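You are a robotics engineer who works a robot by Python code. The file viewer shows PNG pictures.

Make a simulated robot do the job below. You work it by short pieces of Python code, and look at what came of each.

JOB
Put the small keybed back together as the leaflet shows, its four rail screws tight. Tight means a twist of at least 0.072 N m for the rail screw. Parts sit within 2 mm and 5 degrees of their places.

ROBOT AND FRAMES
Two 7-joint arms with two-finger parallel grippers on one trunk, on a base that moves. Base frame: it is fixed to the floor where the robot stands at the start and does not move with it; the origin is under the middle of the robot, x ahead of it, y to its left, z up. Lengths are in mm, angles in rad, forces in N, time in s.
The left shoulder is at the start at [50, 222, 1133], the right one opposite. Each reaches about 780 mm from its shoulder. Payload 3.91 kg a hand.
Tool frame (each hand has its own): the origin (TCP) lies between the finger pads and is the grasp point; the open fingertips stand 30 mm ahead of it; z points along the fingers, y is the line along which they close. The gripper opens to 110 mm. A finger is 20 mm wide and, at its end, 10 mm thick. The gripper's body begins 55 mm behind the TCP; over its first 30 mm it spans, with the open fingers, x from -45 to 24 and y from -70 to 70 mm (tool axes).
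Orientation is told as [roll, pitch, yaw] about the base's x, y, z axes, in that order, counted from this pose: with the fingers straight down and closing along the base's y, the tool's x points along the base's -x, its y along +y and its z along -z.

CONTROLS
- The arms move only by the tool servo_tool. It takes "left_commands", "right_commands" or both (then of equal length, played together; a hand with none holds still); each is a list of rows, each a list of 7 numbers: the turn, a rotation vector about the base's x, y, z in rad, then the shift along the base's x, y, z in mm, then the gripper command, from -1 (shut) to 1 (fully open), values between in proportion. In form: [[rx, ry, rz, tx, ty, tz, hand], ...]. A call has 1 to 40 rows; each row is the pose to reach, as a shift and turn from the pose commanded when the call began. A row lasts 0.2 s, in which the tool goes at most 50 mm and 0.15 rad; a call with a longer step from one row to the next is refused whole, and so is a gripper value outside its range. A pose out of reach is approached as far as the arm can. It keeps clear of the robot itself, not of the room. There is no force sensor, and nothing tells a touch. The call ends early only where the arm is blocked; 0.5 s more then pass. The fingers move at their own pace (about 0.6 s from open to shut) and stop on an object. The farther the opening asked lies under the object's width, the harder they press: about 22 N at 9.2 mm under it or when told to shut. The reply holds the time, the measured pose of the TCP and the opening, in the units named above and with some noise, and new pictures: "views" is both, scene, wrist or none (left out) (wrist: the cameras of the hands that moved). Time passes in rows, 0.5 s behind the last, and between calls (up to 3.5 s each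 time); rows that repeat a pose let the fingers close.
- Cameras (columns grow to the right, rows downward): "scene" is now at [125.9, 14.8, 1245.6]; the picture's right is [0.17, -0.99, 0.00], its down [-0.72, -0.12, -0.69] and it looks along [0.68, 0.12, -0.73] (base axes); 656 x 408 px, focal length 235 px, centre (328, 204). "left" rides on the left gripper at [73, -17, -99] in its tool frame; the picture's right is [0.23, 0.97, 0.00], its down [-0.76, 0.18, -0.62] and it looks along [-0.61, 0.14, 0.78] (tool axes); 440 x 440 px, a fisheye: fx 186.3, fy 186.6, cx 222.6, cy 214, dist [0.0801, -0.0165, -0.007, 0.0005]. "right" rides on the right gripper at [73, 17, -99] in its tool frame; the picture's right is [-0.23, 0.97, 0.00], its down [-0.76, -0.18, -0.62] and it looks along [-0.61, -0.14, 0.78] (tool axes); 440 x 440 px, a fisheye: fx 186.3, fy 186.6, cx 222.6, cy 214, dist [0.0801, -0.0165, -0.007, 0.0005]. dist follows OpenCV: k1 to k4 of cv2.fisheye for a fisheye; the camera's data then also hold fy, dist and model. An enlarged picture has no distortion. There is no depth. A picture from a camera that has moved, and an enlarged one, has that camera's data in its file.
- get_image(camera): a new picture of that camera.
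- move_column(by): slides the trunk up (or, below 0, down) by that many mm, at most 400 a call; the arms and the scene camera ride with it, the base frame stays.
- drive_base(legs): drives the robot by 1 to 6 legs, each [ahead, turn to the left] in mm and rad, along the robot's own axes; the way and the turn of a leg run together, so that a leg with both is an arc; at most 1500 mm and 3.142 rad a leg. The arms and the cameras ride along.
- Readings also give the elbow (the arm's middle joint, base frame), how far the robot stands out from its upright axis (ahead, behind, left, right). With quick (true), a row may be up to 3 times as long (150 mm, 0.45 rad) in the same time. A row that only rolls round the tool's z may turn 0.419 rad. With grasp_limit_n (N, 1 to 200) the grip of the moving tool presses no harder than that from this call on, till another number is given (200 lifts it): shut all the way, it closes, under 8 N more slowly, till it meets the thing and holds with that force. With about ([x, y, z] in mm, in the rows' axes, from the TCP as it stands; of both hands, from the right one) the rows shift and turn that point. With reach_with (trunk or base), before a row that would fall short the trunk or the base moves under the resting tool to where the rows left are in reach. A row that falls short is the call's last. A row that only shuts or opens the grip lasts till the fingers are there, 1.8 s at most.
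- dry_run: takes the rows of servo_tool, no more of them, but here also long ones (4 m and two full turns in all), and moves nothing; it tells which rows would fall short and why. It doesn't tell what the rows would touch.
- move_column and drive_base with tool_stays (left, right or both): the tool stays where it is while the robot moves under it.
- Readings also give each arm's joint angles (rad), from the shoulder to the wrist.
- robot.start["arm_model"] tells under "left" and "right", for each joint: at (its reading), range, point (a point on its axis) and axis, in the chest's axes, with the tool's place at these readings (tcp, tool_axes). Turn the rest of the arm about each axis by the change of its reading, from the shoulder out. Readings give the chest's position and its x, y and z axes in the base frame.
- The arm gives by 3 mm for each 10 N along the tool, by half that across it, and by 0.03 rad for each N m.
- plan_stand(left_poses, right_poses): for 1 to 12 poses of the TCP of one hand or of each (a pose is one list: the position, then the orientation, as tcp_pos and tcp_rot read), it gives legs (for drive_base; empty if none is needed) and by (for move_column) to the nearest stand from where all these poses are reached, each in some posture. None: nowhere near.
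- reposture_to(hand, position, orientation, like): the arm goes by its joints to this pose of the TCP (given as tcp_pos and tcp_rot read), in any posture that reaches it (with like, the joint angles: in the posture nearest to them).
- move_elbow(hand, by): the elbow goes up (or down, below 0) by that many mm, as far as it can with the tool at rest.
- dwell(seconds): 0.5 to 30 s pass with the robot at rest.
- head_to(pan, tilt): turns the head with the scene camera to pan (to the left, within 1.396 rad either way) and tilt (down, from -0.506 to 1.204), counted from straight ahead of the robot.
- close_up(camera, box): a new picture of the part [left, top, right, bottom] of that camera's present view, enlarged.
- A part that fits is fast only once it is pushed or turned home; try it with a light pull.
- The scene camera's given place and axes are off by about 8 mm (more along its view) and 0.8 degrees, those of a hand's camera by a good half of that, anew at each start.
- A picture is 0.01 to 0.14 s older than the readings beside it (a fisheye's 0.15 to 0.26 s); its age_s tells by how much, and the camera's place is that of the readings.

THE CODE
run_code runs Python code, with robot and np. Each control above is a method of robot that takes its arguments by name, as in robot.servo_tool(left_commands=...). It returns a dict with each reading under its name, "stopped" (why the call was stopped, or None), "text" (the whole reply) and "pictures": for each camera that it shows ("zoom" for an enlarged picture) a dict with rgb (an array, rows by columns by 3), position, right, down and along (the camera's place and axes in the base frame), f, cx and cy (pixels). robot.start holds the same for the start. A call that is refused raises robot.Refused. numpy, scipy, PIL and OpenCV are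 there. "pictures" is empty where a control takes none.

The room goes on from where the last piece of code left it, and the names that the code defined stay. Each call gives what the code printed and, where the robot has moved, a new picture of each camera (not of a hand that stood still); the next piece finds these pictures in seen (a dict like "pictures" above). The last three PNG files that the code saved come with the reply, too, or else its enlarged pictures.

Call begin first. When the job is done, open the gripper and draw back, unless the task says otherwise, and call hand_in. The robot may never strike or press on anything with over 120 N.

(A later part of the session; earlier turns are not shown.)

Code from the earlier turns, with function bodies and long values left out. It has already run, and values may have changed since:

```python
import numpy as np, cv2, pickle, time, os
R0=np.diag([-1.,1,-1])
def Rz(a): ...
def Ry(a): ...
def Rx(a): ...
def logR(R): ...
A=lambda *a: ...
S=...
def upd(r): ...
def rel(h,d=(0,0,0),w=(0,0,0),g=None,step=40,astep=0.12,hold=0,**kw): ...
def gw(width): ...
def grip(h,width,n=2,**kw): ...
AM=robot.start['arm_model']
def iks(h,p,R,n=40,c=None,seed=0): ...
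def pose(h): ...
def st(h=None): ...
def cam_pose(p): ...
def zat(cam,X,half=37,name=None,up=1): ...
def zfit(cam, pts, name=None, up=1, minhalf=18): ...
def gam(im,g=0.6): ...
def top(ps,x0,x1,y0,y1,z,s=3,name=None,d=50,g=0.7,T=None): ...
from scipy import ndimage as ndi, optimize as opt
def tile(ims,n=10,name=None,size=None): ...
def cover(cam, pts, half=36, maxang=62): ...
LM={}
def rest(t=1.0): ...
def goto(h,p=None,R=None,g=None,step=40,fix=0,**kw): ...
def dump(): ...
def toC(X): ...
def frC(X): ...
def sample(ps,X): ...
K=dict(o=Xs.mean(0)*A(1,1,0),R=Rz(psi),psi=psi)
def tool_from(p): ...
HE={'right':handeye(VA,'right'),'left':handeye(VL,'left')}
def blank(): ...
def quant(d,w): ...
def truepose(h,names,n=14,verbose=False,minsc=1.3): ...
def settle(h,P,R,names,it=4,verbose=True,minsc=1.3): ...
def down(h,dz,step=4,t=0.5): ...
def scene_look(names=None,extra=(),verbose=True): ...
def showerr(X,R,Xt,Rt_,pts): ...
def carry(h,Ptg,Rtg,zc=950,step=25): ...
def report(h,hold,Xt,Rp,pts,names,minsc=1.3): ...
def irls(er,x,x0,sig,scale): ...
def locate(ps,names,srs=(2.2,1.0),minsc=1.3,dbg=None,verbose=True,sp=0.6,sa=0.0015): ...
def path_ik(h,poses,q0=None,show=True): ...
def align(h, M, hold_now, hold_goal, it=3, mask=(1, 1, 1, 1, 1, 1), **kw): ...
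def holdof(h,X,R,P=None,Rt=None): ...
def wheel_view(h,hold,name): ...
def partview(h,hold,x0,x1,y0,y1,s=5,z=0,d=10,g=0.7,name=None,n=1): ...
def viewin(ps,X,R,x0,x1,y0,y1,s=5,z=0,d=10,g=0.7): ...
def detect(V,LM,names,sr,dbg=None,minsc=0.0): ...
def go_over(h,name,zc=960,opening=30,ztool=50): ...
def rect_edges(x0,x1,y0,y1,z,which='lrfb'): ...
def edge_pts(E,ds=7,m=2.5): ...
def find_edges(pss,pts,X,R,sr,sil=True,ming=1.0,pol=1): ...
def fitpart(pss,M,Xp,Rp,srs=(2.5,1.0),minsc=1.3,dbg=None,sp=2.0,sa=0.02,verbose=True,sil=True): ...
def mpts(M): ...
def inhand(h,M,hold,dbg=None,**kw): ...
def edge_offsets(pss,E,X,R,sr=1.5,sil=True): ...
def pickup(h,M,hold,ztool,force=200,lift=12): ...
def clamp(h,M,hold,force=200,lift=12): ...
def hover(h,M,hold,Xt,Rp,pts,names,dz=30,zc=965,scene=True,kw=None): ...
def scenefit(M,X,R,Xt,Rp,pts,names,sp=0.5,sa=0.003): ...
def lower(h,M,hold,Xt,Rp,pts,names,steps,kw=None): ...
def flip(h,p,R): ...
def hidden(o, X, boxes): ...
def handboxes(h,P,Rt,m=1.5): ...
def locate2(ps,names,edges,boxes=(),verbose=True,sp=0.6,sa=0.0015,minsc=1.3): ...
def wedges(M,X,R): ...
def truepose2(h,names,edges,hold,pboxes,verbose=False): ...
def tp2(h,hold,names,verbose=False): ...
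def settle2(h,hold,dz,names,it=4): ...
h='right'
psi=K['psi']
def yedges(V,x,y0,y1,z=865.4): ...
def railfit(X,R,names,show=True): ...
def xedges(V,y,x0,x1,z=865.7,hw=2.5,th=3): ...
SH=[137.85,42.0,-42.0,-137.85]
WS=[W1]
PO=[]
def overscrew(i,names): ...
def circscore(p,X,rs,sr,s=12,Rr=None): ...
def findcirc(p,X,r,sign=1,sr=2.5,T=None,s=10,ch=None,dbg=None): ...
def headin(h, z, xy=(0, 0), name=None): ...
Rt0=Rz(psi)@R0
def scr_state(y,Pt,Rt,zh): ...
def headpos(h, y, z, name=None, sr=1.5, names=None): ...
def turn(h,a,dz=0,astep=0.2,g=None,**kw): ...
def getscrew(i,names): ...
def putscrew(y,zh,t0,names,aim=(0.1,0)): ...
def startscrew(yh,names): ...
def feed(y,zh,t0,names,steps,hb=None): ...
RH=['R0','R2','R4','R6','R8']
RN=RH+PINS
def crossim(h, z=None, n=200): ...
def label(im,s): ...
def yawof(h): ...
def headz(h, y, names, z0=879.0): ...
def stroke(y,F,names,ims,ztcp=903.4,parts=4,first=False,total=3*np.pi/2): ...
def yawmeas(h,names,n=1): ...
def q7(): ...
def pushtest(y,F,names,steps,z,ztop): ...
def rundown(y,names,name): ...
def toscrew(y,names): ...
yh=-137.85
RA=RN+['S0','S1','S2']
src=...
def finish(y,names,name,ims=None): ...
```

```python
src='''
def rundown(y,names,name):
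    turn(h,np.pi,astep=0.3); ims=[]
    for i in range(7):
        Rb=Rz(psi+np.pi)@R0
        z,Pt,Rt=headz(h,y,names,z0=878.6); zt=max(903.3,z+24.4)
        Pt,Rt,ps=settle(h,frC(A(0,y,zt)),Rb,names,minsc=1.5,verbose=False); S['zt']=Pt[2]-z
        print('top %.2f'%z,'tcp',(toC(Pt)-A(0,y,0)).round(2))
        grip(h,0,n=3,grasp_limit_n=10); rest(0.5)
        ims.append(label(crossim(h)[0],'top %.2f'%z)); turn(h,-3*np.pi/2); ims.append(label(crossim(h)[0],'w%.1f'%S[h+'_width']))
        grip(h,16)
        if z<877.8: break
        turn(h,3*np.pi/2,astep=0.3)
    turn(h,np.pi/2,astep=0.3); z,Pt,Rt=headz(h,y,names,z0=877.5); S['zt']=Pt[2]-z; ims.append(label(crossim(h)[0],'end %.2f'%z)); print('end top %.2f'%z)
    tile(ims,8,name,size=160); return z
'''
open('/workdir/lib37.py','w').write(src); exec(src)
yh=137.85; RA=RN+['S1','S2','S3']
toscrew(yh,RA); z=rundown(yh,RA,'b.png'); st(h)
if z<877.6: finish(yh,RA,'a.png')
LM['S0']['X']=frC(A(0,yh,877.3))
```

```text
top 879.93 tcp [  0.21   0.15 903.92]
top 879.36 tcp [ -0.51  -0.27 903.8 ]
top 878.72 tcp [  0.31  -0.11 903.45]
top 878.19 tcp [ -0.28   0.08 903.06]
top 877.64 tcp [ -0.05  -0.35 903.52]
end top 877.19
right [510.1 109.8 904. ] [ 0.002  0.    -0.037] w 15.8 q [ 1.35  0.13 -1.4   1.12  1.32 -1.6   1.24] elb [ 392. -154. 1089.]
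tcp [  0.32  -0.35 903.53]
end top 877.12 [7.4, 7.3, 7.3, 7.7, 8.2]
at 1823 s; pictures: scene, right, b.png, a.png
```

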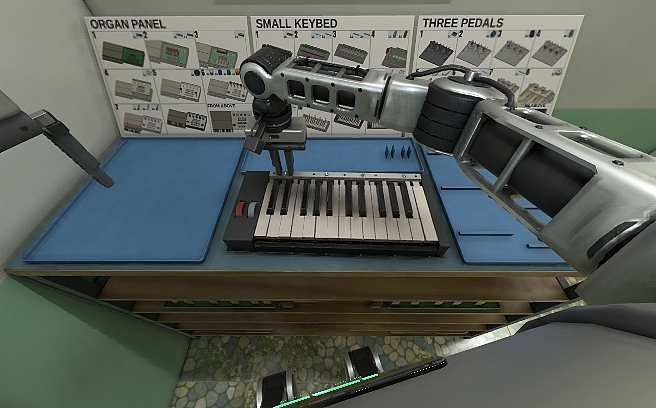

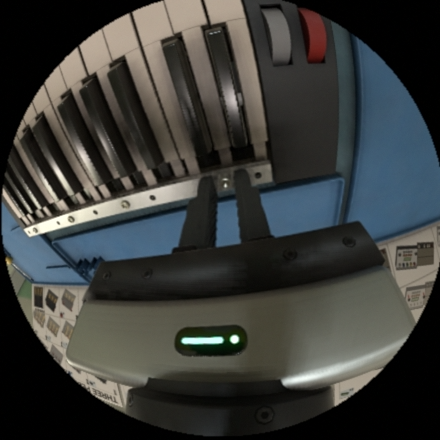

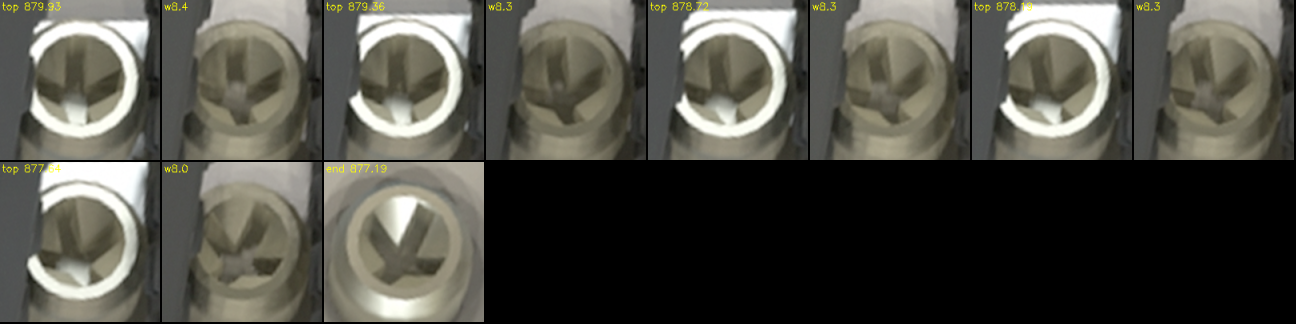

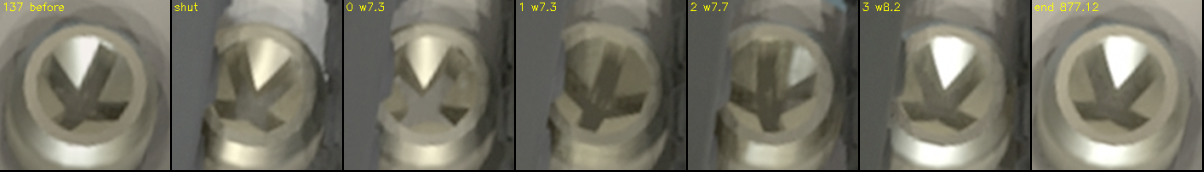

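```python
rel(h,[0,0,15],step=4); rel(h,[0,0,50],step=25); pss=scene_look(RH); dump()
goto(h,[470,-300,970],R0,g=1,step=35)
SD=[A(x,y,z) for x in (480,520,560,600,640,680) for y in (-550,-590) for z in (830,860)]
POH=[]
for i,k in enumerate(PO): LM['ph%d'%i]=dict(X=LM[k]['X'].copy(),r=2.8,sign=0); POH.append('ph%d'%i)
WD=[]
views=[(A(500,-560,930),R0),(A(560,-585,935),Ry(-0.35)@R0),(A(530,-520,915),Rx(-0.3)@Rz(-np.pi/2)@R0)]
path_ik(h,views)
```

```text
locate scene n 5 good 5 med 0.07 d [-0.2  0.2  0.4  0.1 -0.4  0.4]
[ 500. -560.  930.] [ 1.18  1.45 -1.22  0.99  1.56 -1.51 -0.23] err 0.0 elb [ 224. -476. 1138.]
[ 560. -585.  935.] [ 1.14  1.43 -1.19  0.87  1.67 -1.17 -0.36] err 0.0002 elb [ 229. -473. 1134.]
[ 530. -520.  915.] [ 1.15  1.37 -1.24  1.22  1.22 -1.5   1.67] err 0.0008 elb [ 243. -466. 1127.]
at 1828 s; pictures: scene, right, 6825_zoom.png, 6826_zoom.png
```

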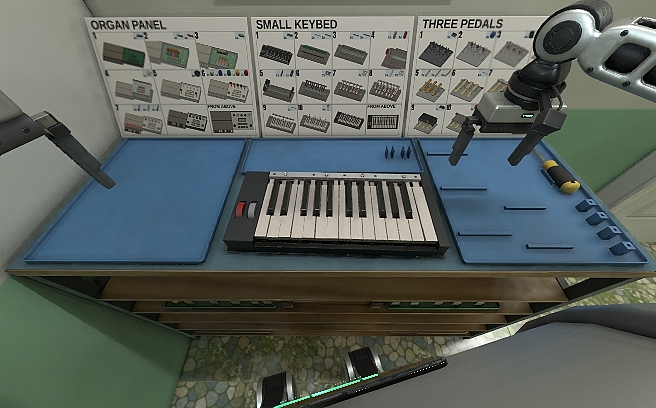

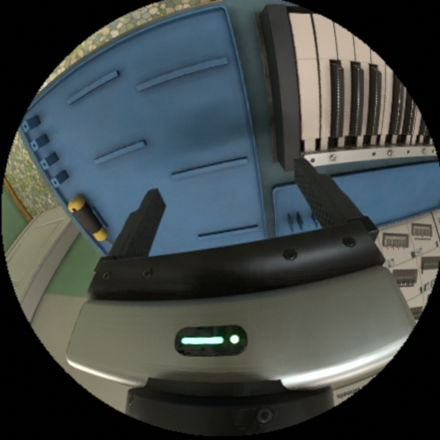

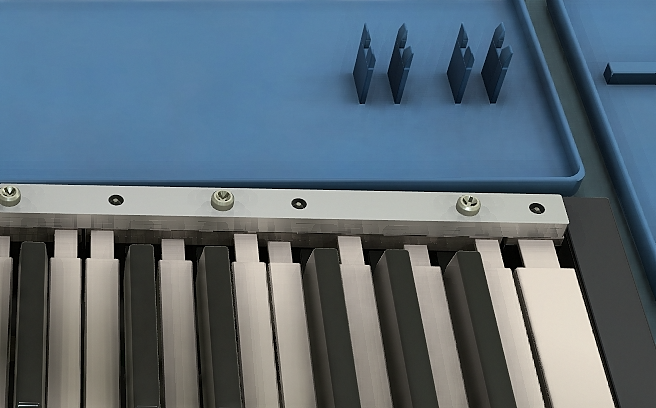

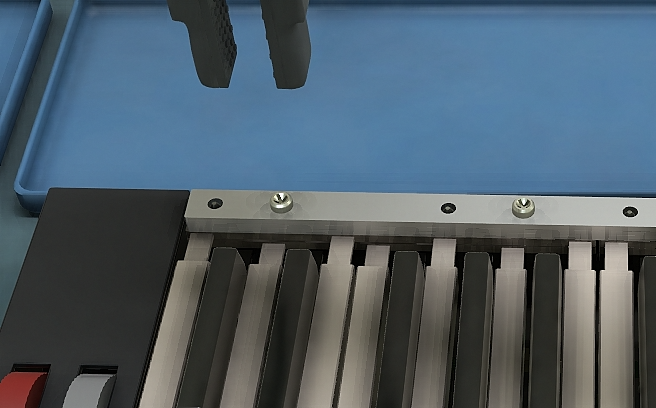

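```python
for P,R_ in views:
    goto(h,P,R_,step=25); rest(0.8); st(h)
    V=cover(h,SD+[LM[k]['X'] for k in PO[:2]],half=42,maxang=64); locate(V,PO,minsc=1.5); WD.append(V); print(cam_pose(V[0])[0])
tile([top(V,425,700,-615,-530,843,3.6,None,10,0.8) for V in WD],3,'a.png')
zfit(h,[A(x,-570,z) for x in (475,690) for z in (825,865)],'b.png',up=2);
```

```text
right [ 498.2 -558.3  928.9] [-0.001  0.006 -0.001] w 109.9 q [ 1.12  1.46 -1.15  1.    1.54 -1.52 -0.22] elb [ 223. -474. 1135.]
locate right n 2 good 2 med 0.13 d [ 0.6  0.2 -0.3  0.2 -0.6  0.4]
[ 427.067 -543.068 1030.764]
right [ 560.  -586.1  935.1] [ 0.001 -0.353 -0.003] w 109.9 q [ 1.08  1.42 -1.09  0.86  1.65 -1.18 -0.36] elb [ 232. -469. 1130.]
locate right n 0 good 0 med None d [0. 0. 0. 0. 0. 0.]
[ 458.259 -570.928 1005.547]
right [ 532.1 -519.   915.5] [-0.006 -0.299 -1.566] w 109.9 q [ 1.04  1.35 -1.09  1.2   1.18 -1.53  1.66] elb [ 246. -463. 1120.]
locate right n 1 good 1 med 0.02 d [ 0.3 -0.4  0.1 -0.4 -0.1  0.6]
[ 547.559 -419.962  990.423]
at 1837 s; pictures: scene, right, a.png, b.png
```

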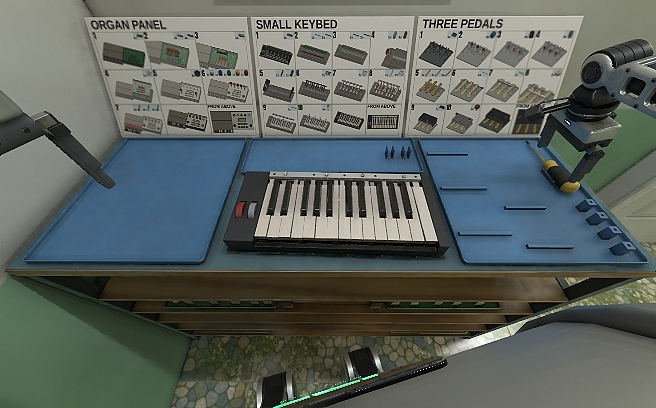

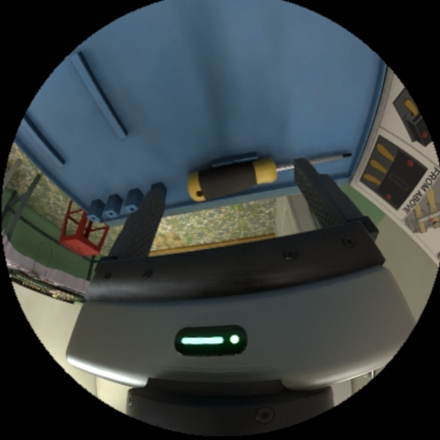

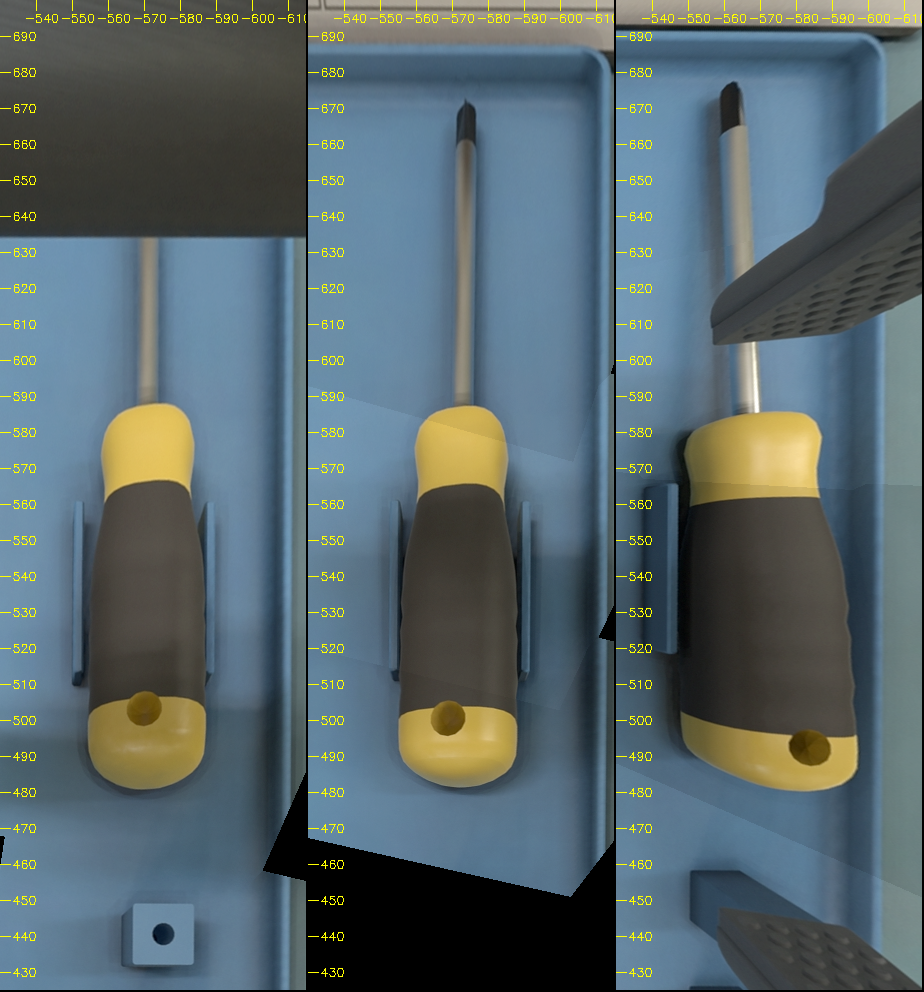

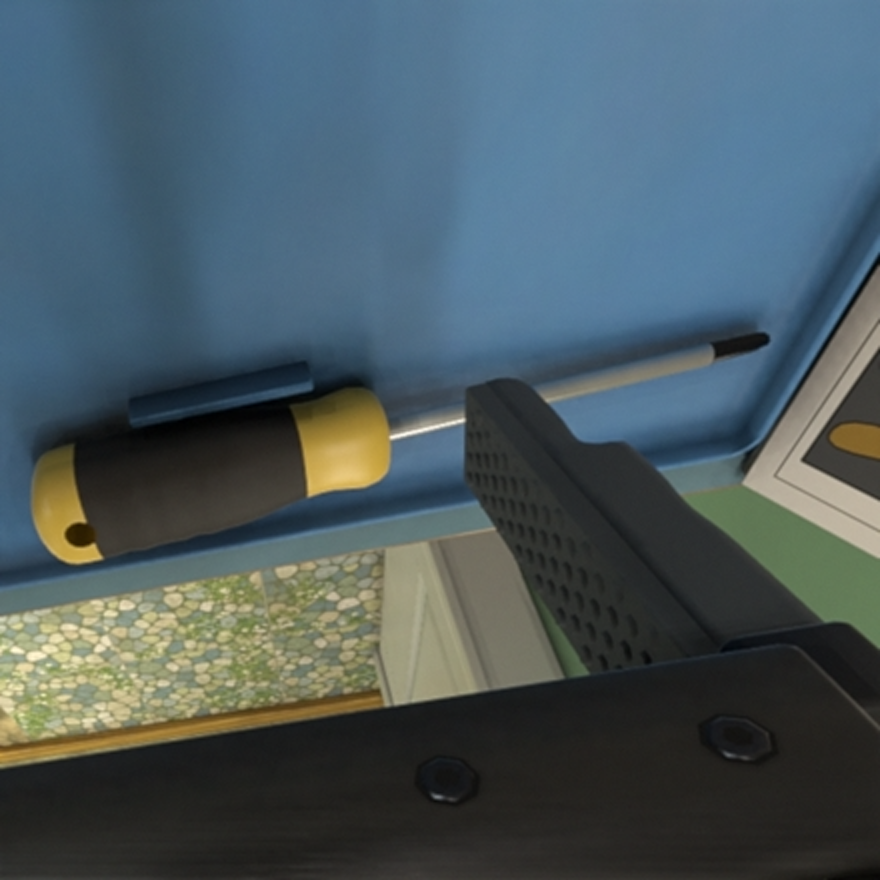

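```python
goto(h,[500,-430,960],R0,step=25); yh=-42.0; RA=RN+['S0','S1','S3']
goto(h,frC(A(0,yh,960)),Rt0,g=gw(16),step=30); goto(h,frC(A(0,yh,916)),Rt0,step=15); rest(0.5); settle(h,frC(A(0,yh,916)),Rt0,RA,minsc=1.5,it=2,verbose=False); down(h,11,step=2)
def pushtest(y,F,names,steps,z,ztop,zmin=902.5):
    grip(h,16); Pt,Rt,ps=settle(h,frC(A(0,y,z)),Rt0,names,minsc=1.5,verbose=False)
    grip(h,0,n=6,grasp_limit_n=F); rest(1.0); Pt,Rt,ps=truepose(h,names,minsc=1.5); z0=Pt[2]; S['zt']=z0-ztop; t0=crossim(h)[1]; print('start',(toC(Pt)-A(0,y,0)).round(2),S[h+'_width'],t0.round(2))
    k=0
    for stp in steps:
        k+=stp; down(h,stp,step=2); Pt,Rt,ps=truepose(h,names,minsc=1.5); s=z0-Pt[2]; t=crossim(h)[1]
        print(k,'sunk %.2f'%s,'slid %.2f'%((t0[0]-t[0])/0.57),'force %.1f N'%((k-s)/0.3),(toC(Pt)-A(0,y,0)).round(2),(logR(Rt@Rt0.T)*1e3).round(1),S[h+'_width'])
        if Pt[2]<zmin: break
    rel(h,[0,0,round(k-s)+1],step=2); grip(h,16); rest(0.5); Pt,Rt,ps=truepose(h,names,minsc=1.5); print('after',(toC(Pt)-A(0,y,0)).round(2))
pushtest(yh,4,RA,[1]*6,904.0,877.3); blank()
```

```text
start [ -0.11   0.11 903.83] 8.0 [-0.03 -0.19 26.53]
1 sunk 0.19 slid 0.17 force 2.7 N [ -0.11   0.1  903.63] [ 3.7 -2.3 -4.1] 8.0
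2 sunk 0.65 slid 0.63 force 4.5 N [ -0.11   0.14 903.18] [ 3.3 -2.2 -4.6] 7.8
3 sunk 0.65 slid 0.64 force 7.8 N [ -0.11   0.14 903.17] [ 3.4 -2.3 -4.7] 7.8
4 sunk 0.77 slid 0.72 force 10.8 N [ -0.11   0.15 903.06] [ 3.5 -3.1 -4.6] 7.8
5 sunk 1.19 slid 1.07 force 12.7 N [ -0.06   0.07 902.64] [ 4.1 -3.6 -4.4] 7.7
6 sunk 1.23 slid 1.09 force 15.9 N [ -0.07   0.04 902.6 ] [ 4.8 -3.9 -4.3] 7.7
after [ -0.15   0.06 903.76]
at 1860 s; pictures: scene, right
```

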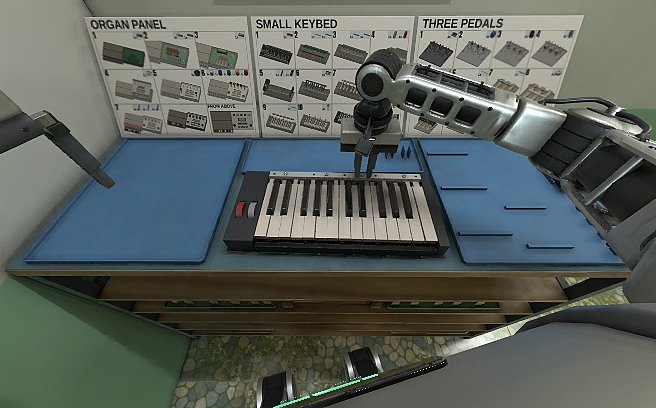

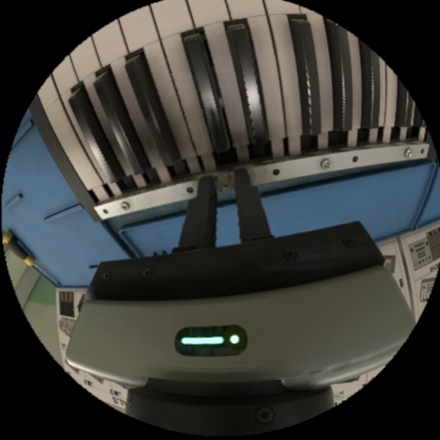

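```python
def pulltest(y,F,names,n,z=902.9,ztop=877.3):
    grip(h,16); Pt,Rt,ps=settle(h,frC(A(0,y,z)),Rt0,names,minsc=1.5,verbose=False)
    grip(h,0,n=6,grasp_limit_n=F); rest(1.0); Pt,Rt,ps=truepose(h,names,minsc=1.5); z0=Pt[2]; S['zt']=z0-ztop; t0=crossim(h)[1]; print('start',(toC(Pt)-A(0,y,0)).round(2),S[h+'_width'],t0.round(2))
    for k in range(1,n+1):
        rel(h,[0,0,1],step=2); rest(0.5); Pt,Rt,ps=truepose(h,names,minsc=1.5); s=Pt[2]-z0; t=crossim(h)[1]
        print(k,'rose %.2f'%s,'slid %.2f'%((t[0]-t0[0])/0.57),'force %.1f N'%((k-s)/0.3),(toC(Pt)-A(0,y,0)).round(2),'reading z %.1f'%pose(h)[0][2],(logR(Rt@Rt0.T)*1e3).round(1),S[h+'_width'])
        if s>1.2 or S[h+'_width']<7: break
    grip(h,16); rest(0.5); Pt,Rt,ps=truepose(h,names,minsc=1.5); print('after: rose %.2f'%(Pt[2]-z0))
pulltest(yh,4,RA,4); blank()
```

```text
start [ -0.22   0.1  902.68] 7.9 [-0.13 -0.17 25.38]
1 rose 0.03 slid 0.03 force 3.2 N [ -0.2    0.1  902.71] reading z 902.2 [ 3.2 -3.1 -4.2] 7.9
2 rose 4.47 slid 0.51 force -8.2 N [  0.26   0.19 907.14] reading z 906.2 [ 5.7 -0.  -4.4] 0.0
after: rose 2.30
at 1869 s; pictures: scene
```

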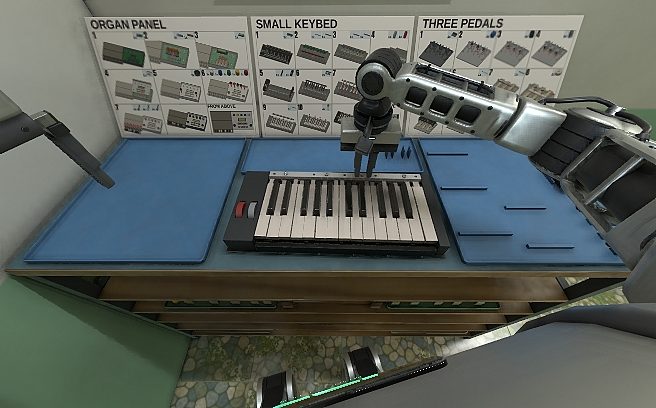

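```python
rel(h,[0,0,15],step=4); rel(h,[0,0,45],step=25)
B0=A(500,-571.5,842.3); T0=A(688.3,-573.7,830.6); aW=(T0-B0)/np.linalg.norm(T0-B0)
def Ruse(phi,gam_): return Rz(phi)@Ry(-(np.pi/2-gam_))@Rz(np.pi)@R0
for th in (np.radians(20),):
    Rpk=Rz(-0.0117)@Ry(-th)@R0; at=Rpk.T@aW; gm=np.arctan2(at[2],-at[0]); print(np.degrees(gm),at)
    Ppk=A(506.5,-571.6,831.5)-29.5*Rpk[:,2]; tipt=Rpk.T@(T0-Ppk); print(Ppk,tipt)
    L=[(A(470,-400,960),R0),(Ppk+A(0,0,70),Rpk),(Ppk,Rpk),(Ppk+A(0,0,100),Rpk),(A(480,-400,1090),Rpk)]
    R_=Ruse(np.radians(90),gm); L.append((A(480,-330,1090),R_))
    q=path_ik(h,L)
    for y in SH[::-1]:
        print('screw',y); qq=q
        qq=path_ik(h,[(frC(A(0,y,877))-Ruse(np.radians(a),gm)@tipt,Ruse(np.radians(a),gm)) for a in (90,120,90,60,30,10)],q0=q)
print(np.array(AM[h]['range']))
```

```text
23.555254081042566 [-0.917  0.     0.4  ]
[ 496.411 -571.482  859.221] [-170.54     0.027   92.529]
[ 470. -400.  960.] [ 1.06  1.57 -1.06  1.7   1.57 -1.57  0.38] err 0.0 elb [ 195. -488. 1151.]
[ 496. -571.  929.] [ 1.    1.71 -1.26  1.28  1.8  -1.   -0.21] err 0.0 elb [ 159. -497. 1169.]
[ 496. -571.  859.] [ 0.92  1.63 -1.4   1.21  1.89 -0.8  -0.27] err 0.0001 elb [ 178. -493. 1153.]
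[ 496. -571.  959.] [ 1.03  1.73 -1.2   1.29  1.76 -1.1  -0.2 ] err 0.0003 elb [ 154. -498. 1173.]
[ 480. -400. 1090.] [ 1.14  1.7  -0.79  1.84  1.57 -1.58  0.42] err 0.0 elb [ 160. -497. 1174.]
[ 480. -330. 1090.] [ 0.9   1.58 -0.86  1.35  2.73 -1.57  1.62] err 0.0 elb [ 192. -489. 1154.]
screw -137.85
[ 501. -181. 1070.] [ 0.95  1.38 -0.87  1.65  2.54 -1.18  1.87] err 0.0004 elb [ 237. -469. 1120.]
[ 510. -179. 1070.] [ 1.17  1.   -0.91  1.18  2.44 -1.84  1.68] err 0.0003 elb [ 321. -400. 1094.]
[ 501. -181. 1070.] [ 0.94  1.38 -0.86  1.65  2.54 -1.18  1.87] err 0.0003 elb [ 237. -469. 1119.]
[ 493. -179. 1070.] [ 0.83  1.68 -0.9   2.09  2.41 -0.48  2.24] err 0.0001 elb [ 170. -495. 1173.]
[ 487. -173. 1070.] [-0.17  2.49 -0.32  2.44  2.48  0.59  2.86] err 0.0 elb [ 204. -371. 1378.]
[ 485. -168. 1070.] [-0.29  2.54 -0.1   2.48  2.83  0.94  2.66] err 0.2175 elb [ 230. -349. 1379.]
screw -42.0
[ 505.  -86. 1070.] [ 1.04  1.18 -0.92  1.75  2.33 -1.01  2.11] err 0.0009 elb [ 282. -437. 1097.]
[ 513.  -83. 1070.] [ 1.2   0.85 -0.95  1.25  2.4  -1.65  1.79] err 0.0004 elb [ 348. -362. 1087.]
[ 505.  -86. 1070.] [ 1.04  1.18 -0.92  1.75  2.33 -1.01  2.11] err 0.0005 elb [ 282. -437. 1096.]
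[ 496.  -83. 1070.] [ 1.12  1.38 -1.1   2.17  1.58 -0.48  2.97] err 0.0654 elb [ 241. -468. 1127.]
[ 490.  -77. 1070.] [ 0.37 -0.03  0.09  2.44  0.3  -1.68  2.97] err 0.0007 elb [ 225. -168.  881.]
[ 488.  -72. 1070.] [ 0.32 -0.33 -0.09  2.45 -0.35 -1.58  2.97] err 0.0009 elb [184. -83. 891.]
screw 42.0
[ 508.   -2. 1070.] [ 1.14  0.97 -1.02  1.75  2.14 -0.89  2.31] err 0.0 elb [ 326. -391. 1085.]
[ 516.    0. 1070.] [ 1.25  0.66 -1.    1.22  2.33 -1.53  1.86] err 0.0005 elb [ 373. -313. 1084.]
[ 508.   -2. 1070.] [ 1.14  0.97 -1.02  1.75  2.14 -0.89  2.31] err 0.0008 elb [ 326. -392. 1085.]
[ 499.    1. 1070.] [ 0.51  0.33 -0.11  2.15  0.93 -1.42  2.97] err 0.001 elb [ 277. -258.  915.]
[ 493.    7. 1070.] [ 0.39 -0.24 -0.15  2.32 -0.02 -1.59  2.97] err 0.0009 elb [ 209. -102.  892.]
[ 491.   12. 1070.] [ 0.31 -0.37 -0.31  2.26 -0.61 -1.46  2.97] err 0.2089 elb [174. -70. 894.]
screw 137.85
[ 511.   94. 1070.] [ 1.25  0.7  -1.13  1.65  1.95 -0.79  2.49] err 0.0 elb [ 368. -323. 1083.]
[ 520.   96. 1070.] [ 1.31  0.41 -1.04  1.06  2.25 -1.44  1.89] err 0.0008 elb [ 393. -240. 1088.]
[ 511.   94. 1070.] [ 1.25  0.71 -1.13  1.65  1.95 -0.79  2.48] err 0.0 elb [ 369. -323. 1084.]
[ 503.   96. 1070.] [ 0.6   0.04 -0.27  2.01  0.63 -1.42  2.97] err 0.0009 elb [ 283. -167.  916.]
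[ 497.  102. 1070.] [ 0.4  -0.37 -0.33  2.09 -0.29 -1.43  2.97] err 0.1159 elb [197. -64. 905.]
[ 495.  108. 1070.] [ 0.37 -0.37 -0.43  1.98 -0.81 -1.39  2.97] err 0.4912 elb [187. -64. 901.]
[[-1.152  2.967]
 [-0.401  2.566]
 [-2.566  2.566]
 [ 0.035  2.513]
 [-2.862  2.862]
 [-2.007  2.007]
 [-3.002  3.002]]
at 1871 s; pictures: scene, right
```

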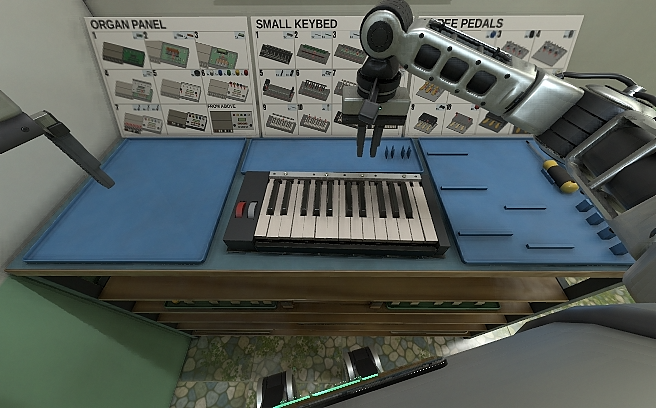

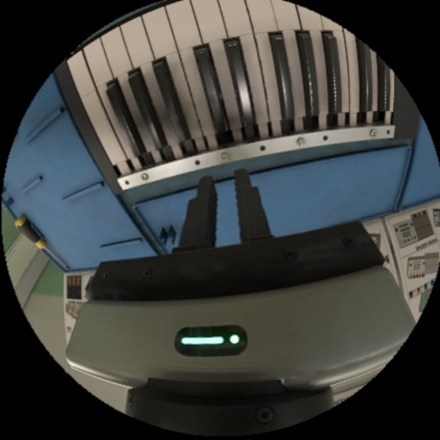

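```python
goto(h,A(470,-400,965),R0,g=gw(52),step=30); goto(h,Ppk+A(0,0,70),Rpk,step=25); rest(0.8); st(h)
V=cover(h,SD[:16]+[LM[k]['X'] for k in PO],half=42,maxang=64); locate(V,PO,minsc=1.5); Pt,Rt=tool_from(V[0]); print(Pt-Ppk,logR(Rt@Rpk.T)*1e3)
tile([top(W_,665,700,-585,-560,830.8,14,None,5,0.6) for W_ in (WD[1],WD[2],WS[3])],3,'a.png')
top(V,380,620,-615,-530,842,4,'b.png',10,0.8);
```

```text
right [ 497.2 -571.8  928. ] [ 0.003 -0.348 -0.009] w 52.1 q [ 0.94  1.7  -1.21  1.26  1.82 -1.   -0.23] elb [ 162. -496. 1170.]
locate right n 2 good 2 med 0.1 d [ 1.1  0.4  0.1  0.3 -0.9  0.5]
[ 2.405 -0.357 68.883] [ 3.058 -1.121  4.636]
at 1877 s; pictures: scene, right, a.png, b.png
```

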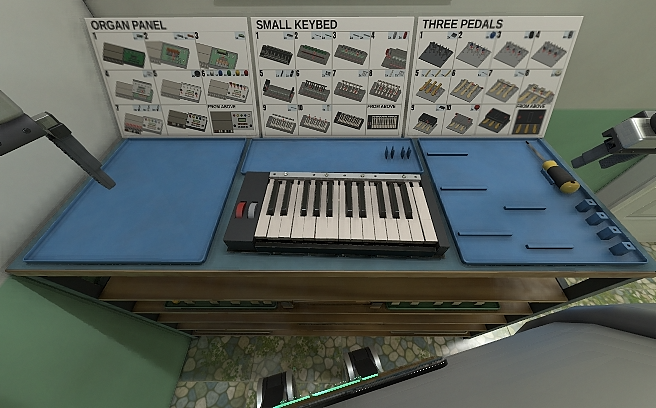

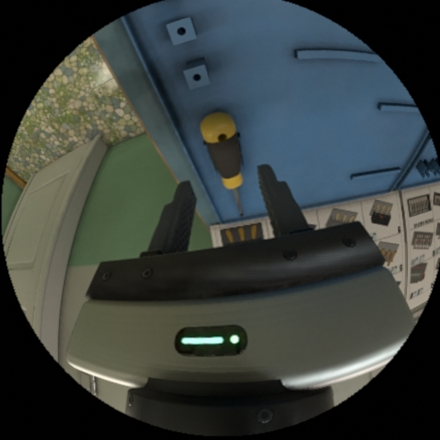

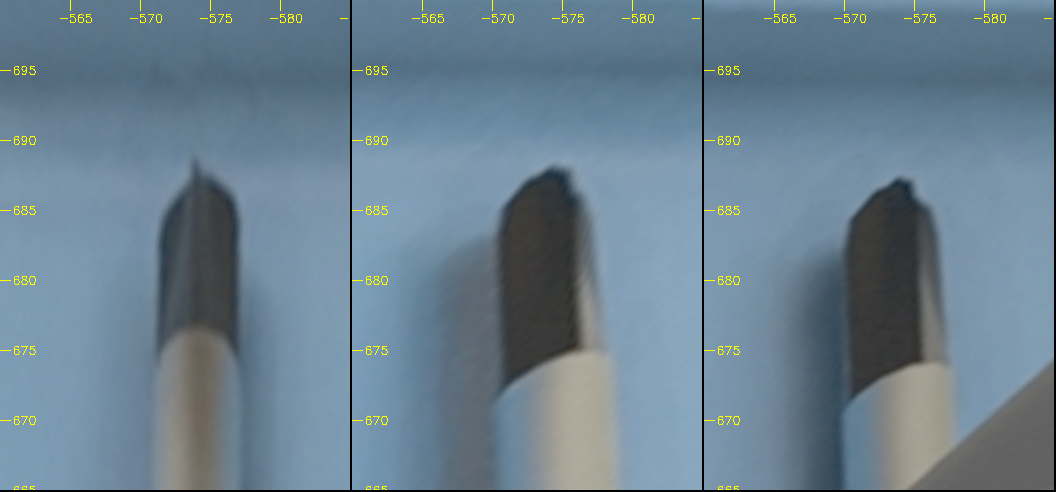

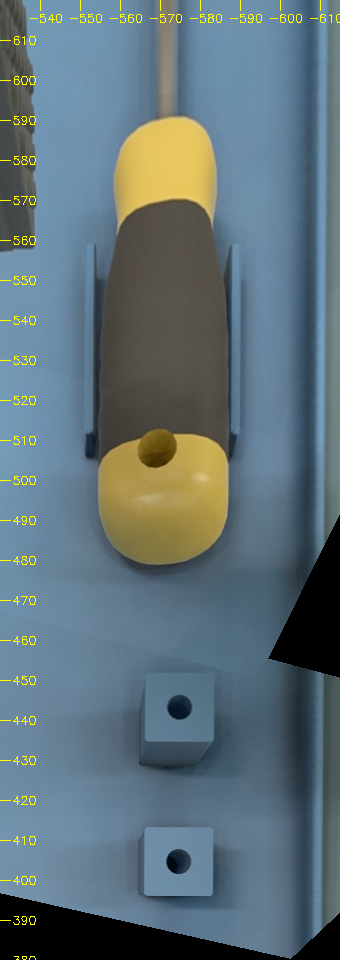

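```python
rg=np.array(AM[h]['range'])
def usepose(y,a,z=877.): 
    R_=Ruse(np.radians(a),gm); return frC(A(0,y,z))-R_@tipt,R_
for a in (56,40,22):
    P,R_=usepose(-137.85,a); sol=iks(h,P,R_,n=150)
    print(a); 
    for m,q_,el in sol[:7]: print('  m %.2f'%m,q_.round(2),el.round())
for a in (144,136,128):
    P,R_=usepose(-137.85,a); sol=iks(h,P,R_,n=100)
    print(a); 
    for m,q_,el in sol[:3]: print('  m %.2f'%m,q_.round(2),el.round())
```

```text
56
  m 0.37 [ 1.95  1.68 -1.95  2.14 -1.08  0.51 -0.57] [ 164. -496. 1139.]
  m 0.37 [ 1.45  1.67 -1.48  2.14 -1.    0.46 -0.63] [ 164. -496. 1155.]
  m 0.37 [ 1.04  1.69 -1.1   2.14  2.22 -0.42  2.45] [ 164. -496. 1168.]
  m 0.37 [ 1.25  1.68 -1.29  2.14  2.17 -0.44  2.48] [ 164. -496. 1161.]
  m 0.37 [ 1.49  1.67 -1.52  2.14  2.13 -0.46  2.52] [ 164. -496. 1154.]
  m 0.37 [ 1.67  1.67 -1.68  2.14  2.1  -0.48  2.54] [ 164. -496. 1148.]
  m 0.37 [ 0.06  2.02 -0.37  2.14  0.41  0.3  -1.87] [ 179. -465. 1275.]
40
  m 0.18 [ 1.37  1.7  -1.4   2.33  1.13 -0.41 -2.66] [ 158. -498. 1159.]
  m 0.18 [ 0.92  1.72 -0.99  2.33 -2.06  0.35  0.56] [ 158. -496. 1178.]
  m 0.18 [-0.11  2.36 -0.37  2.33 -1.14 -0.43 -0.01] [ 193. -402. 1355.]
  m 0.18 [ 0.24  1.92 -0.45  2.33  0.43 -0.16 -1.82] [ 165. -480. 1247.]
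  m 0.18 [ 0.83  1.73 -0.91  2.33  1.06 -0.34 -2.55] [ 159. -496. 1182.]
  m 0.18 [ 0.12  2.04 -0.39  2.33 -0.35 -0.15 -0.97] [ 171. -465. 1280.]
  m 0.18 [ 0.91  1.72 -0.99  2.33  1.07 -0.35 -2.57] [ 158. -496. 1178.]
22
144
136
  m 0.04 [ 1.9   0.76 -2.37  0.9  -0.04  1.97 -2.08] [ 361. -340. 1211.]
  m 0.03 [ 1.95  0.71 -2.54  0.9   0.06  1.97 -2.16] [ 363. -330. 1224.]
  m 0.03 [ 1.95  0.71 -2.54  0.9   0.06  1.97 -2.16] [ 363. -330. 1224.]
128
  m 0.18 [ 1.96  0.85 -2.38  1.03 -0.03  1.82 -2.01] [ 344. -366. 1217.]
  m 0.16 [ 1.75  0.94 -1.94  1.03 -0.27  1.84 -1.84] [ 340. -382. 1179.]
  m 0.15 [ 1.68  0.96 -1.8   1.03 -0.33  1.86 -1.8 ] [ 339. -384. 1168.]
at 1877 s; pictures: none, as the robot has not moved
```

```python
for thd in (32,36):
    th=np.radians(thd); Rpk=Rz(-0.0117)@Ry(-th)@R0; at=Rpk.T@aW; gm=np.arctan2(at[2],-at[0])
    Ppk=A(506.5,-571.3,832.3)-29.5*Rpk[:,2]; tipt=Rpk.T@(T0-Ppk); print(thd,Ppk,tipt,'cam',Ppk+Rpk@HE[h][0])
    L=[(Ppk+A(0,0,70),Rpk),(Ppk,Rpk),(Ppk+A(0,0,100),Rpk),(A(480,-400,1090),Rpk),(A(480,-330,1090),Ruse(np.radians(100),gm))]
    q=path_ik(h,L)
    for y,aa in [(-137.85,(110,130,138,144,105)),(-42,(100,120,80)),(42,(100,120,80)),(137.85,(100,112,75))]:
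        print('screw',y); path_ik(h,[usepose(y,a) for a in aa],q0=q)
```

```text
32 [ 490.868 -571.117  857.317] [-153.288   -0.273  127.289] cam [ 375.836 -555.099  905.347]
[ 491. -571.  927.] [ 0.95  1.83 -1.37  1.42  1.95 -0.65 -0.28] err 0.0001 elb [ 129. -499. 1189.]
[ 491. -571.  857.] [ 0.93  1.73 -1.55  1.34  2.08 -0.47 -0.39] err 0.0002 elb [ 154. -498. 1168.]
[ 491. -571.  957.] [ 0.96  1.87 -1.3   1.44  1.92 -0.74 -0.25] err 0.0002 elb [ 121. -499. 1195.]
[ 480. -400. 1090.] [ 0.89  1.94 -0.73  1.99  1.62 -1.14  0.46] err 0.0 elb [ 108. -494. 1223.]
[ 480. -330. 1090.] [ 0.81  1.38 -0.46  1.28  2.33 -1.86  1.74] err 0.0001 elb [ 230. -472. 1120.]
screw -137.85
[ 507. -178. 1076.] [ 1.01  1.02 -0.58  1.4   2.15 -1.77  1.94] err 0.0003 elb [ 306. -409. 1077.]
[ 511. -176. 1076.] [ 1.35  0.92 -1.04  1.12  2.29 -1.98  1.6 ] err 0.0042 elb [ 342. -378. 1119.]
[ 512. -174. 1076.] [ 1.64  0.88 -1.57  1.01  2.5  -1.98  1.35] err 0.0044 elb [ 353. -365. 1166.]
[ 513. -173. 1076.] [ 1.87  0.77 -2.07  0.93  2.73 -1.98  1.11] err 0.0071 elb [ 361. -341. 1208.]
[ 505. -179. 1076.] [ 2.07  1.19 -2.13  1.47  2.71 -1.37  1.63] err 0.0007 elb [ 279. -439. 1202.]
screw -42
[ 508.  -83. 1076.] [ 1.02  0.93 -0.65  1.61  2.02 -1.46  2.24] err 0.0008 elb [ 321. -388. 1067.]
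[ 512.  -81. 1076.] [ 1.15  0.75 -0.71  1.31  2.08 -1.79  1.95] err 0.0002 elb [ 355. -341. 1074.]
[ 503.  -83. 1076.] [ 0.92  1.09 -0.63  1.88  1.86 -1.14  2.6 ] err 0.0009 elb [ 288. -425. 1075.]
screw 42
[ 511.    1. 1076.] [ 1.11  0.73 -0.75  1.58  1.89 -1.38  2.36] err 0.0 elb [ 354. -336. 1062.]
[ 515.    3. 1076.] [ 1.22  0.57 -0.78  1.26  2.   -1.68  2.02] err 0.0002 elb [ 378. -289. 1075.]
[ 506.    1. 1076.] [ 1.06  0.86 -0.77  1.86  1.65 -1.12  2.8 ] err 0.001 elb [ 334. -369. 1063.]
screw 137.85
[ 514.   97. 1076.] [ 1.2   0.49 -0.86  1.45  1.76 -1.29  2.45] err 0.0 elb [ 381. -264. 1067.]
[ 517.   97. 1076.] [ 1.25  0.4  -0.85  1.24  1.87 -1.47  2.19] err 0.0001 elb [ 389. -237. 1077.]
[ 508.   97. 1076.] [ 0.95  0.39 -0.58  1.79  1.15 -1.36  2.97] err 0.0233 elb [ 357. -247. 1004.]
36 [ 489.162 -571.097  856.166] [-146.093   -0.273  137.744] cam [ 371.06  -555.043  896.041]
[ 489. -571.  926.] [ 0.97  1.86 -1.43  1.46  2.01 -0.55 -0.32] err 0.0003 elb [ 121. -500. 1191.]
[ 489. -571.  856.] [ 0.99  1.75 -1.64  1.37  2.17 -0.37 -0.48] err 0.0003 elb [ 147. -499. 1168.]
[ 489. -571.  956.] [ 0.97  1.9  -1.35  1.48  1.97 -0.63 -0.29] err 0.0002 elb [ 112. -499. 1198.]
[ 480. -400. 1090.] [ 0.83  2.02 -0.75  2.03  1.62 -0.98  0.48] err 0.0 elb [  94. -489. 1241.]
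[ 480. -330. 1090.] [ 0.78  1.35 -0.36  1.31  2.23 -1.89  1.79] err 0.0001 elb [ 234. -469. 1114.]
screw -137.85
[ 506. -177. 1077.] [ 1.    0.98 -0.51  1.42  2.06 -1.83  1.99] err 0.0003 elb [ 311. -401. 1072.]
[ 510. -175. 1077.] [ 1.35  0.92 -1.01  1.16  2.22 -1.98  1.62] err 0.0029 elb [ 342. -379. 1120.]
[ 511. -173. 1077.] [ 1.61  0.89 -1.46  1.06  2.4  -1.98  1.4 ] err 0.0027 elb [ 351. -368. 1161.]
[ 512. -172. 1077.] [ 1.8   0.82 -1.84  0.99  2.56 -1.98  1.2 ] err 0.0033 elb [ 358. -352. 1195.]
[ 505. -177. 1077.] [ 1.91  1.21 -1.87  1.49  2.55 -1.41  1.75] err 0.0006 elb [ 281. -440. 1187.]
screw -42
[ 507.  -82. 1077.] [ 1.02  0.88 -0.59  1.61  1.93 -1.55  2.3 ] err 0.0008 elb [ 328. -377. 1061.]
[ 512.  -80. 1077.] [ 1.15  0.72 -0.65  1.33  1.98 -1.84  1.99] err 0.0002 elb [ 359. -334. 1071.]
[ 503.  -82. 1077.] [ 0.92  1.02 -0.56  1.87  1.77 -1.28  2.67] err 0.0008 elb [ 299. -411. 1065.]
screw 42
[ 510.    2. 1077.] [ 1.11  0.68 -0.7   1.58  1.8  -1.47  2.41] err 0.0 elb [ 359. -323. 1059.]
[ 515.    4. 1077.] [ 1.22  0.54 -0.73  1.27  1.91 -1.74  2.06] err 0.0002 elb [ 380. -280. 1074.]
[ 506.    2. 1077.] [ 1.05  0.79 -0.71  1.84  1.58 -1.26  2.84] err 0.0009 elb [ 343. -353. 1056.]
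screw 137.85
[ 514.   98. 1077.] [ 1.21  0.44 -0.81  1.44  1.67 -1.39  2.49] err 0.0 elb [ 384. -251. 1066.]
[ 516.   99. 1077.] [ 1.26  0.36 -0.81  1.23  1.77 -1.54  2.23] err 0.0001 elb [ 390. -226. 1077.]
[ 508.   98. 1077.] [ 0.96  0.31 -0.53  1.76  1.1  -1.49  2.97] err 0.013 elb [ 359. -224. 1002.]
at 1877 s; pictures: none, as the robot has not moved
```

```python
goto(h,A(480,-420,965),R0,step=25); yh=-137.85; RA=RN+['S0','S1','S2']
goto(h,frC(A(0,yh,960)),Rt0,g=gw(16),step=30); goto(h,frC(A(0,yh,916)),Rt0,step=15); rest(0.5); settle(h,frC(A(0,yh,916)),Rt0,RA,minsc=1.5,it=2,verbose=False); down(h,11,step=2)
ims=finish(yh,RA,'a.png'); ims=finish(yh,RA,'a.png',ims)
def overhead(hh,y,names,yaw=0,zc=1012,n=240,Rt=None):
    Rt=Rz(psi+yaw)@R0 if Rt is None else Rt; P=frC(A(0,y,zc))-Rt@HE[hh][0]
    goto(hh,[P[0],P[1],max(P[2],922)],Rt,step=20); goto(hh,P,Rt,step=10); rest(0.6)
    Pt,Rt,ps=truepose(hh,names,minsc=1.5); X=frC(A(0,y,877.3)); z=zat(hh,X,half=18); z['corr']=ps[0]['corr']
    return crossang(z,X,n)
def crossang(z,X,n=240):
    Y,sc,d=circscore(z,X,(2.88,3.62),1.2); g=np.linspace(-5,5,n)
    im=gam(sample(z,Y-g[:,None,None]*K['R'][:,0]-g[None,:,None]*K['R'][:,1]),0.7).copy()
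    a=np.radians(np.arange(0,360,1.)); r=np.linspace(1.5,2.5,8); P=Y+(r[:,None,None]*np.cos(a)[None,:,None])*K['R'][:,0]-(r[:,None,None]*np.sin(a)[None,:,None])*K['R'][:,1]
    pr=np.sqrt(sample(z,P).astype(float).mean(2)); gr=np.abs(ndi.gaussian_filter1d(pr,2,axis=1,order=1,mode='wrap'))
    S_=np.zeros(90)
    for i,rr in enumerate(r):
        hw=int(round(np.degrees(np.arcsin(0.68/rr)))); f=np.sqrt(gr[i]).reshape(4,90).sum(0); S_+=np.roll(f,hw)+np.roll(f,-hw)
    c=int(np.argmax(S_))
    for k in range(4):
        t=np.radians(c+90*k); cv2.line(im,(int(n/2+n*.32*np.sin(t)),int(n/2-n*.32*np.cos(t))),(int(n/2+n*.47*np.sin(t)),int(n/2-n*.47*np.cos(t))),(255,0,0),1,cv2.LINE_AA)
    return c,label(im,'c=%d'%c)
rel(h,[0,0,18],step=4); C0={}; ims=[]
for y,yaw in [(-137.85,np.pi/2),(-42,np.pi/2),(42,np.pi/2),(137.85,0)]:
    C0[y],im=overhead(h,y,RN,yaw); ims.append(im)
tile(ims,4,'b.png'); print(C0)
```

```text
few landmarks 2 2
few landmarks 2 2
few landmarks 2 2
few landmarks 2 2
few landmarks 2 2
tcp [  0.01   0.34 903.64]
end top 877.34 [8.1, 7.5, 7.6, 7.8, 7.9]
few landmarks 2 2
few landmarks 2 2
tcp [ -0.18  -0.3  902.76]
end top 877.28 [7.7, 7.3, 7.8, 7.7, 7.7]
few landmarks 4 3
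few landmarks 2 2
{-137.85: 27, -42: 53, 42: 52, 137.85: 58}
at 1937 s; pictures: scene, right, a.png, b.png
```

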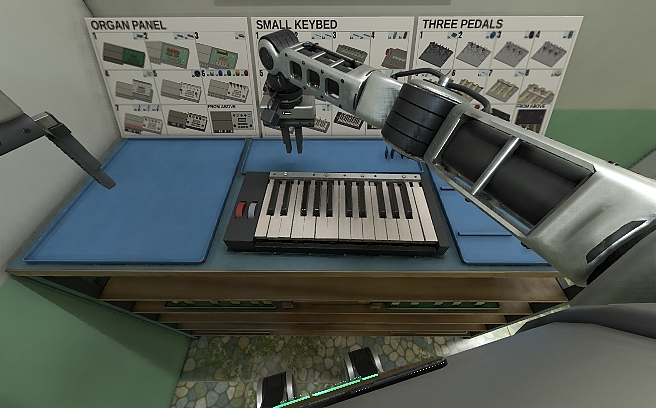

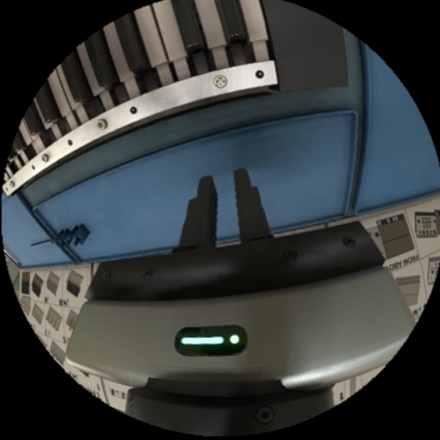

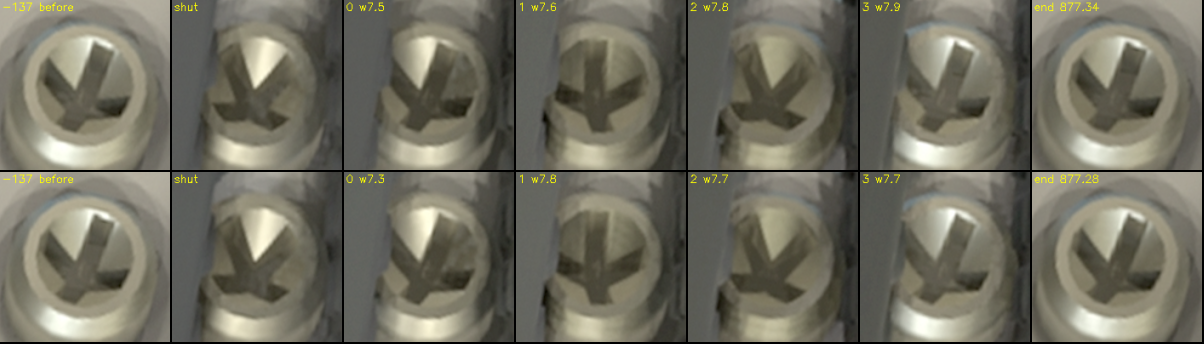

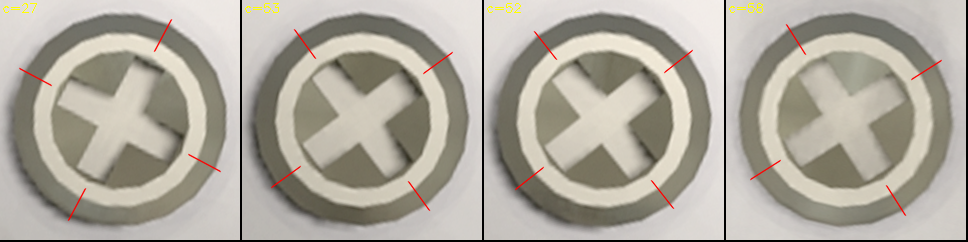

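```python
th=np.radians(32); Rpk=Rz(-0.0117)@Ry(-th)@R0; at=Rpk.T@aW; gm=np.arctan2(at[2],-at[0])
Ppk=A(506.5,-571.0,832.8)-29.5*Rpk[:,2]; tipt=Rpk.T@(T0-Ppk)
rel(h,[0,0,55],step=25); goto(h,A(480,-400,965),R0,g=gw(50),step=35); goto(h,Ppk+A(0,0,70),Rpk,step=25)
upd(robot.head_to(pan=-0.85,tilt=0.85)); down(h,30,step=10); rest(0.5); st(h)
for k in POH: LM[k]['r']=2.75
TN=PO+POH
Pt,Rt,ps=settle(h,Ppk+A(0,0,40),Rpk,TN,minsc=1.5)
V=cover(h,SD[:12],half=42,maxang=64)
for q_ in V: q_['corr']=ps[0]['corr']
top(V,470,600,-605,-540,842,6,'b.png',5,0.8)
zfit('scene',[A(x,-571,z) for x in (330,560) for z in (825,950)],'a.png',up=2);
```

```text
right [ 492.1 -571.6  897.9] [ 0.001 -0.563 -0.007] w 49.4 q [ 1.01  1.8  -1.49  1.4   1.97 -0.59 -0.31] elb [ 133. -498. 1176.]
few landmarks 3 3
 err [ 1.95  0.84 -0.12] [ 0.8 -5.   4.6]
few landmarks 3 3
 err [-0.37  0.53  0.05] [ 0.5 -5.   5.2]
few landmarks 3 3
 err [-0.32  0.67  0.1 ] [ 0.1 -5.1 -4.2]
few landmarks 3 3
 err [-0.91 -0.24  0.05] [ 0.1 -4.7 -3.9]
few landmarks 3 2
 err [0.24 0.06 0.45] [ 0.1 -5.6 -4.9]
at 1950 s; pictures: scene, right, b.png, a.png
```

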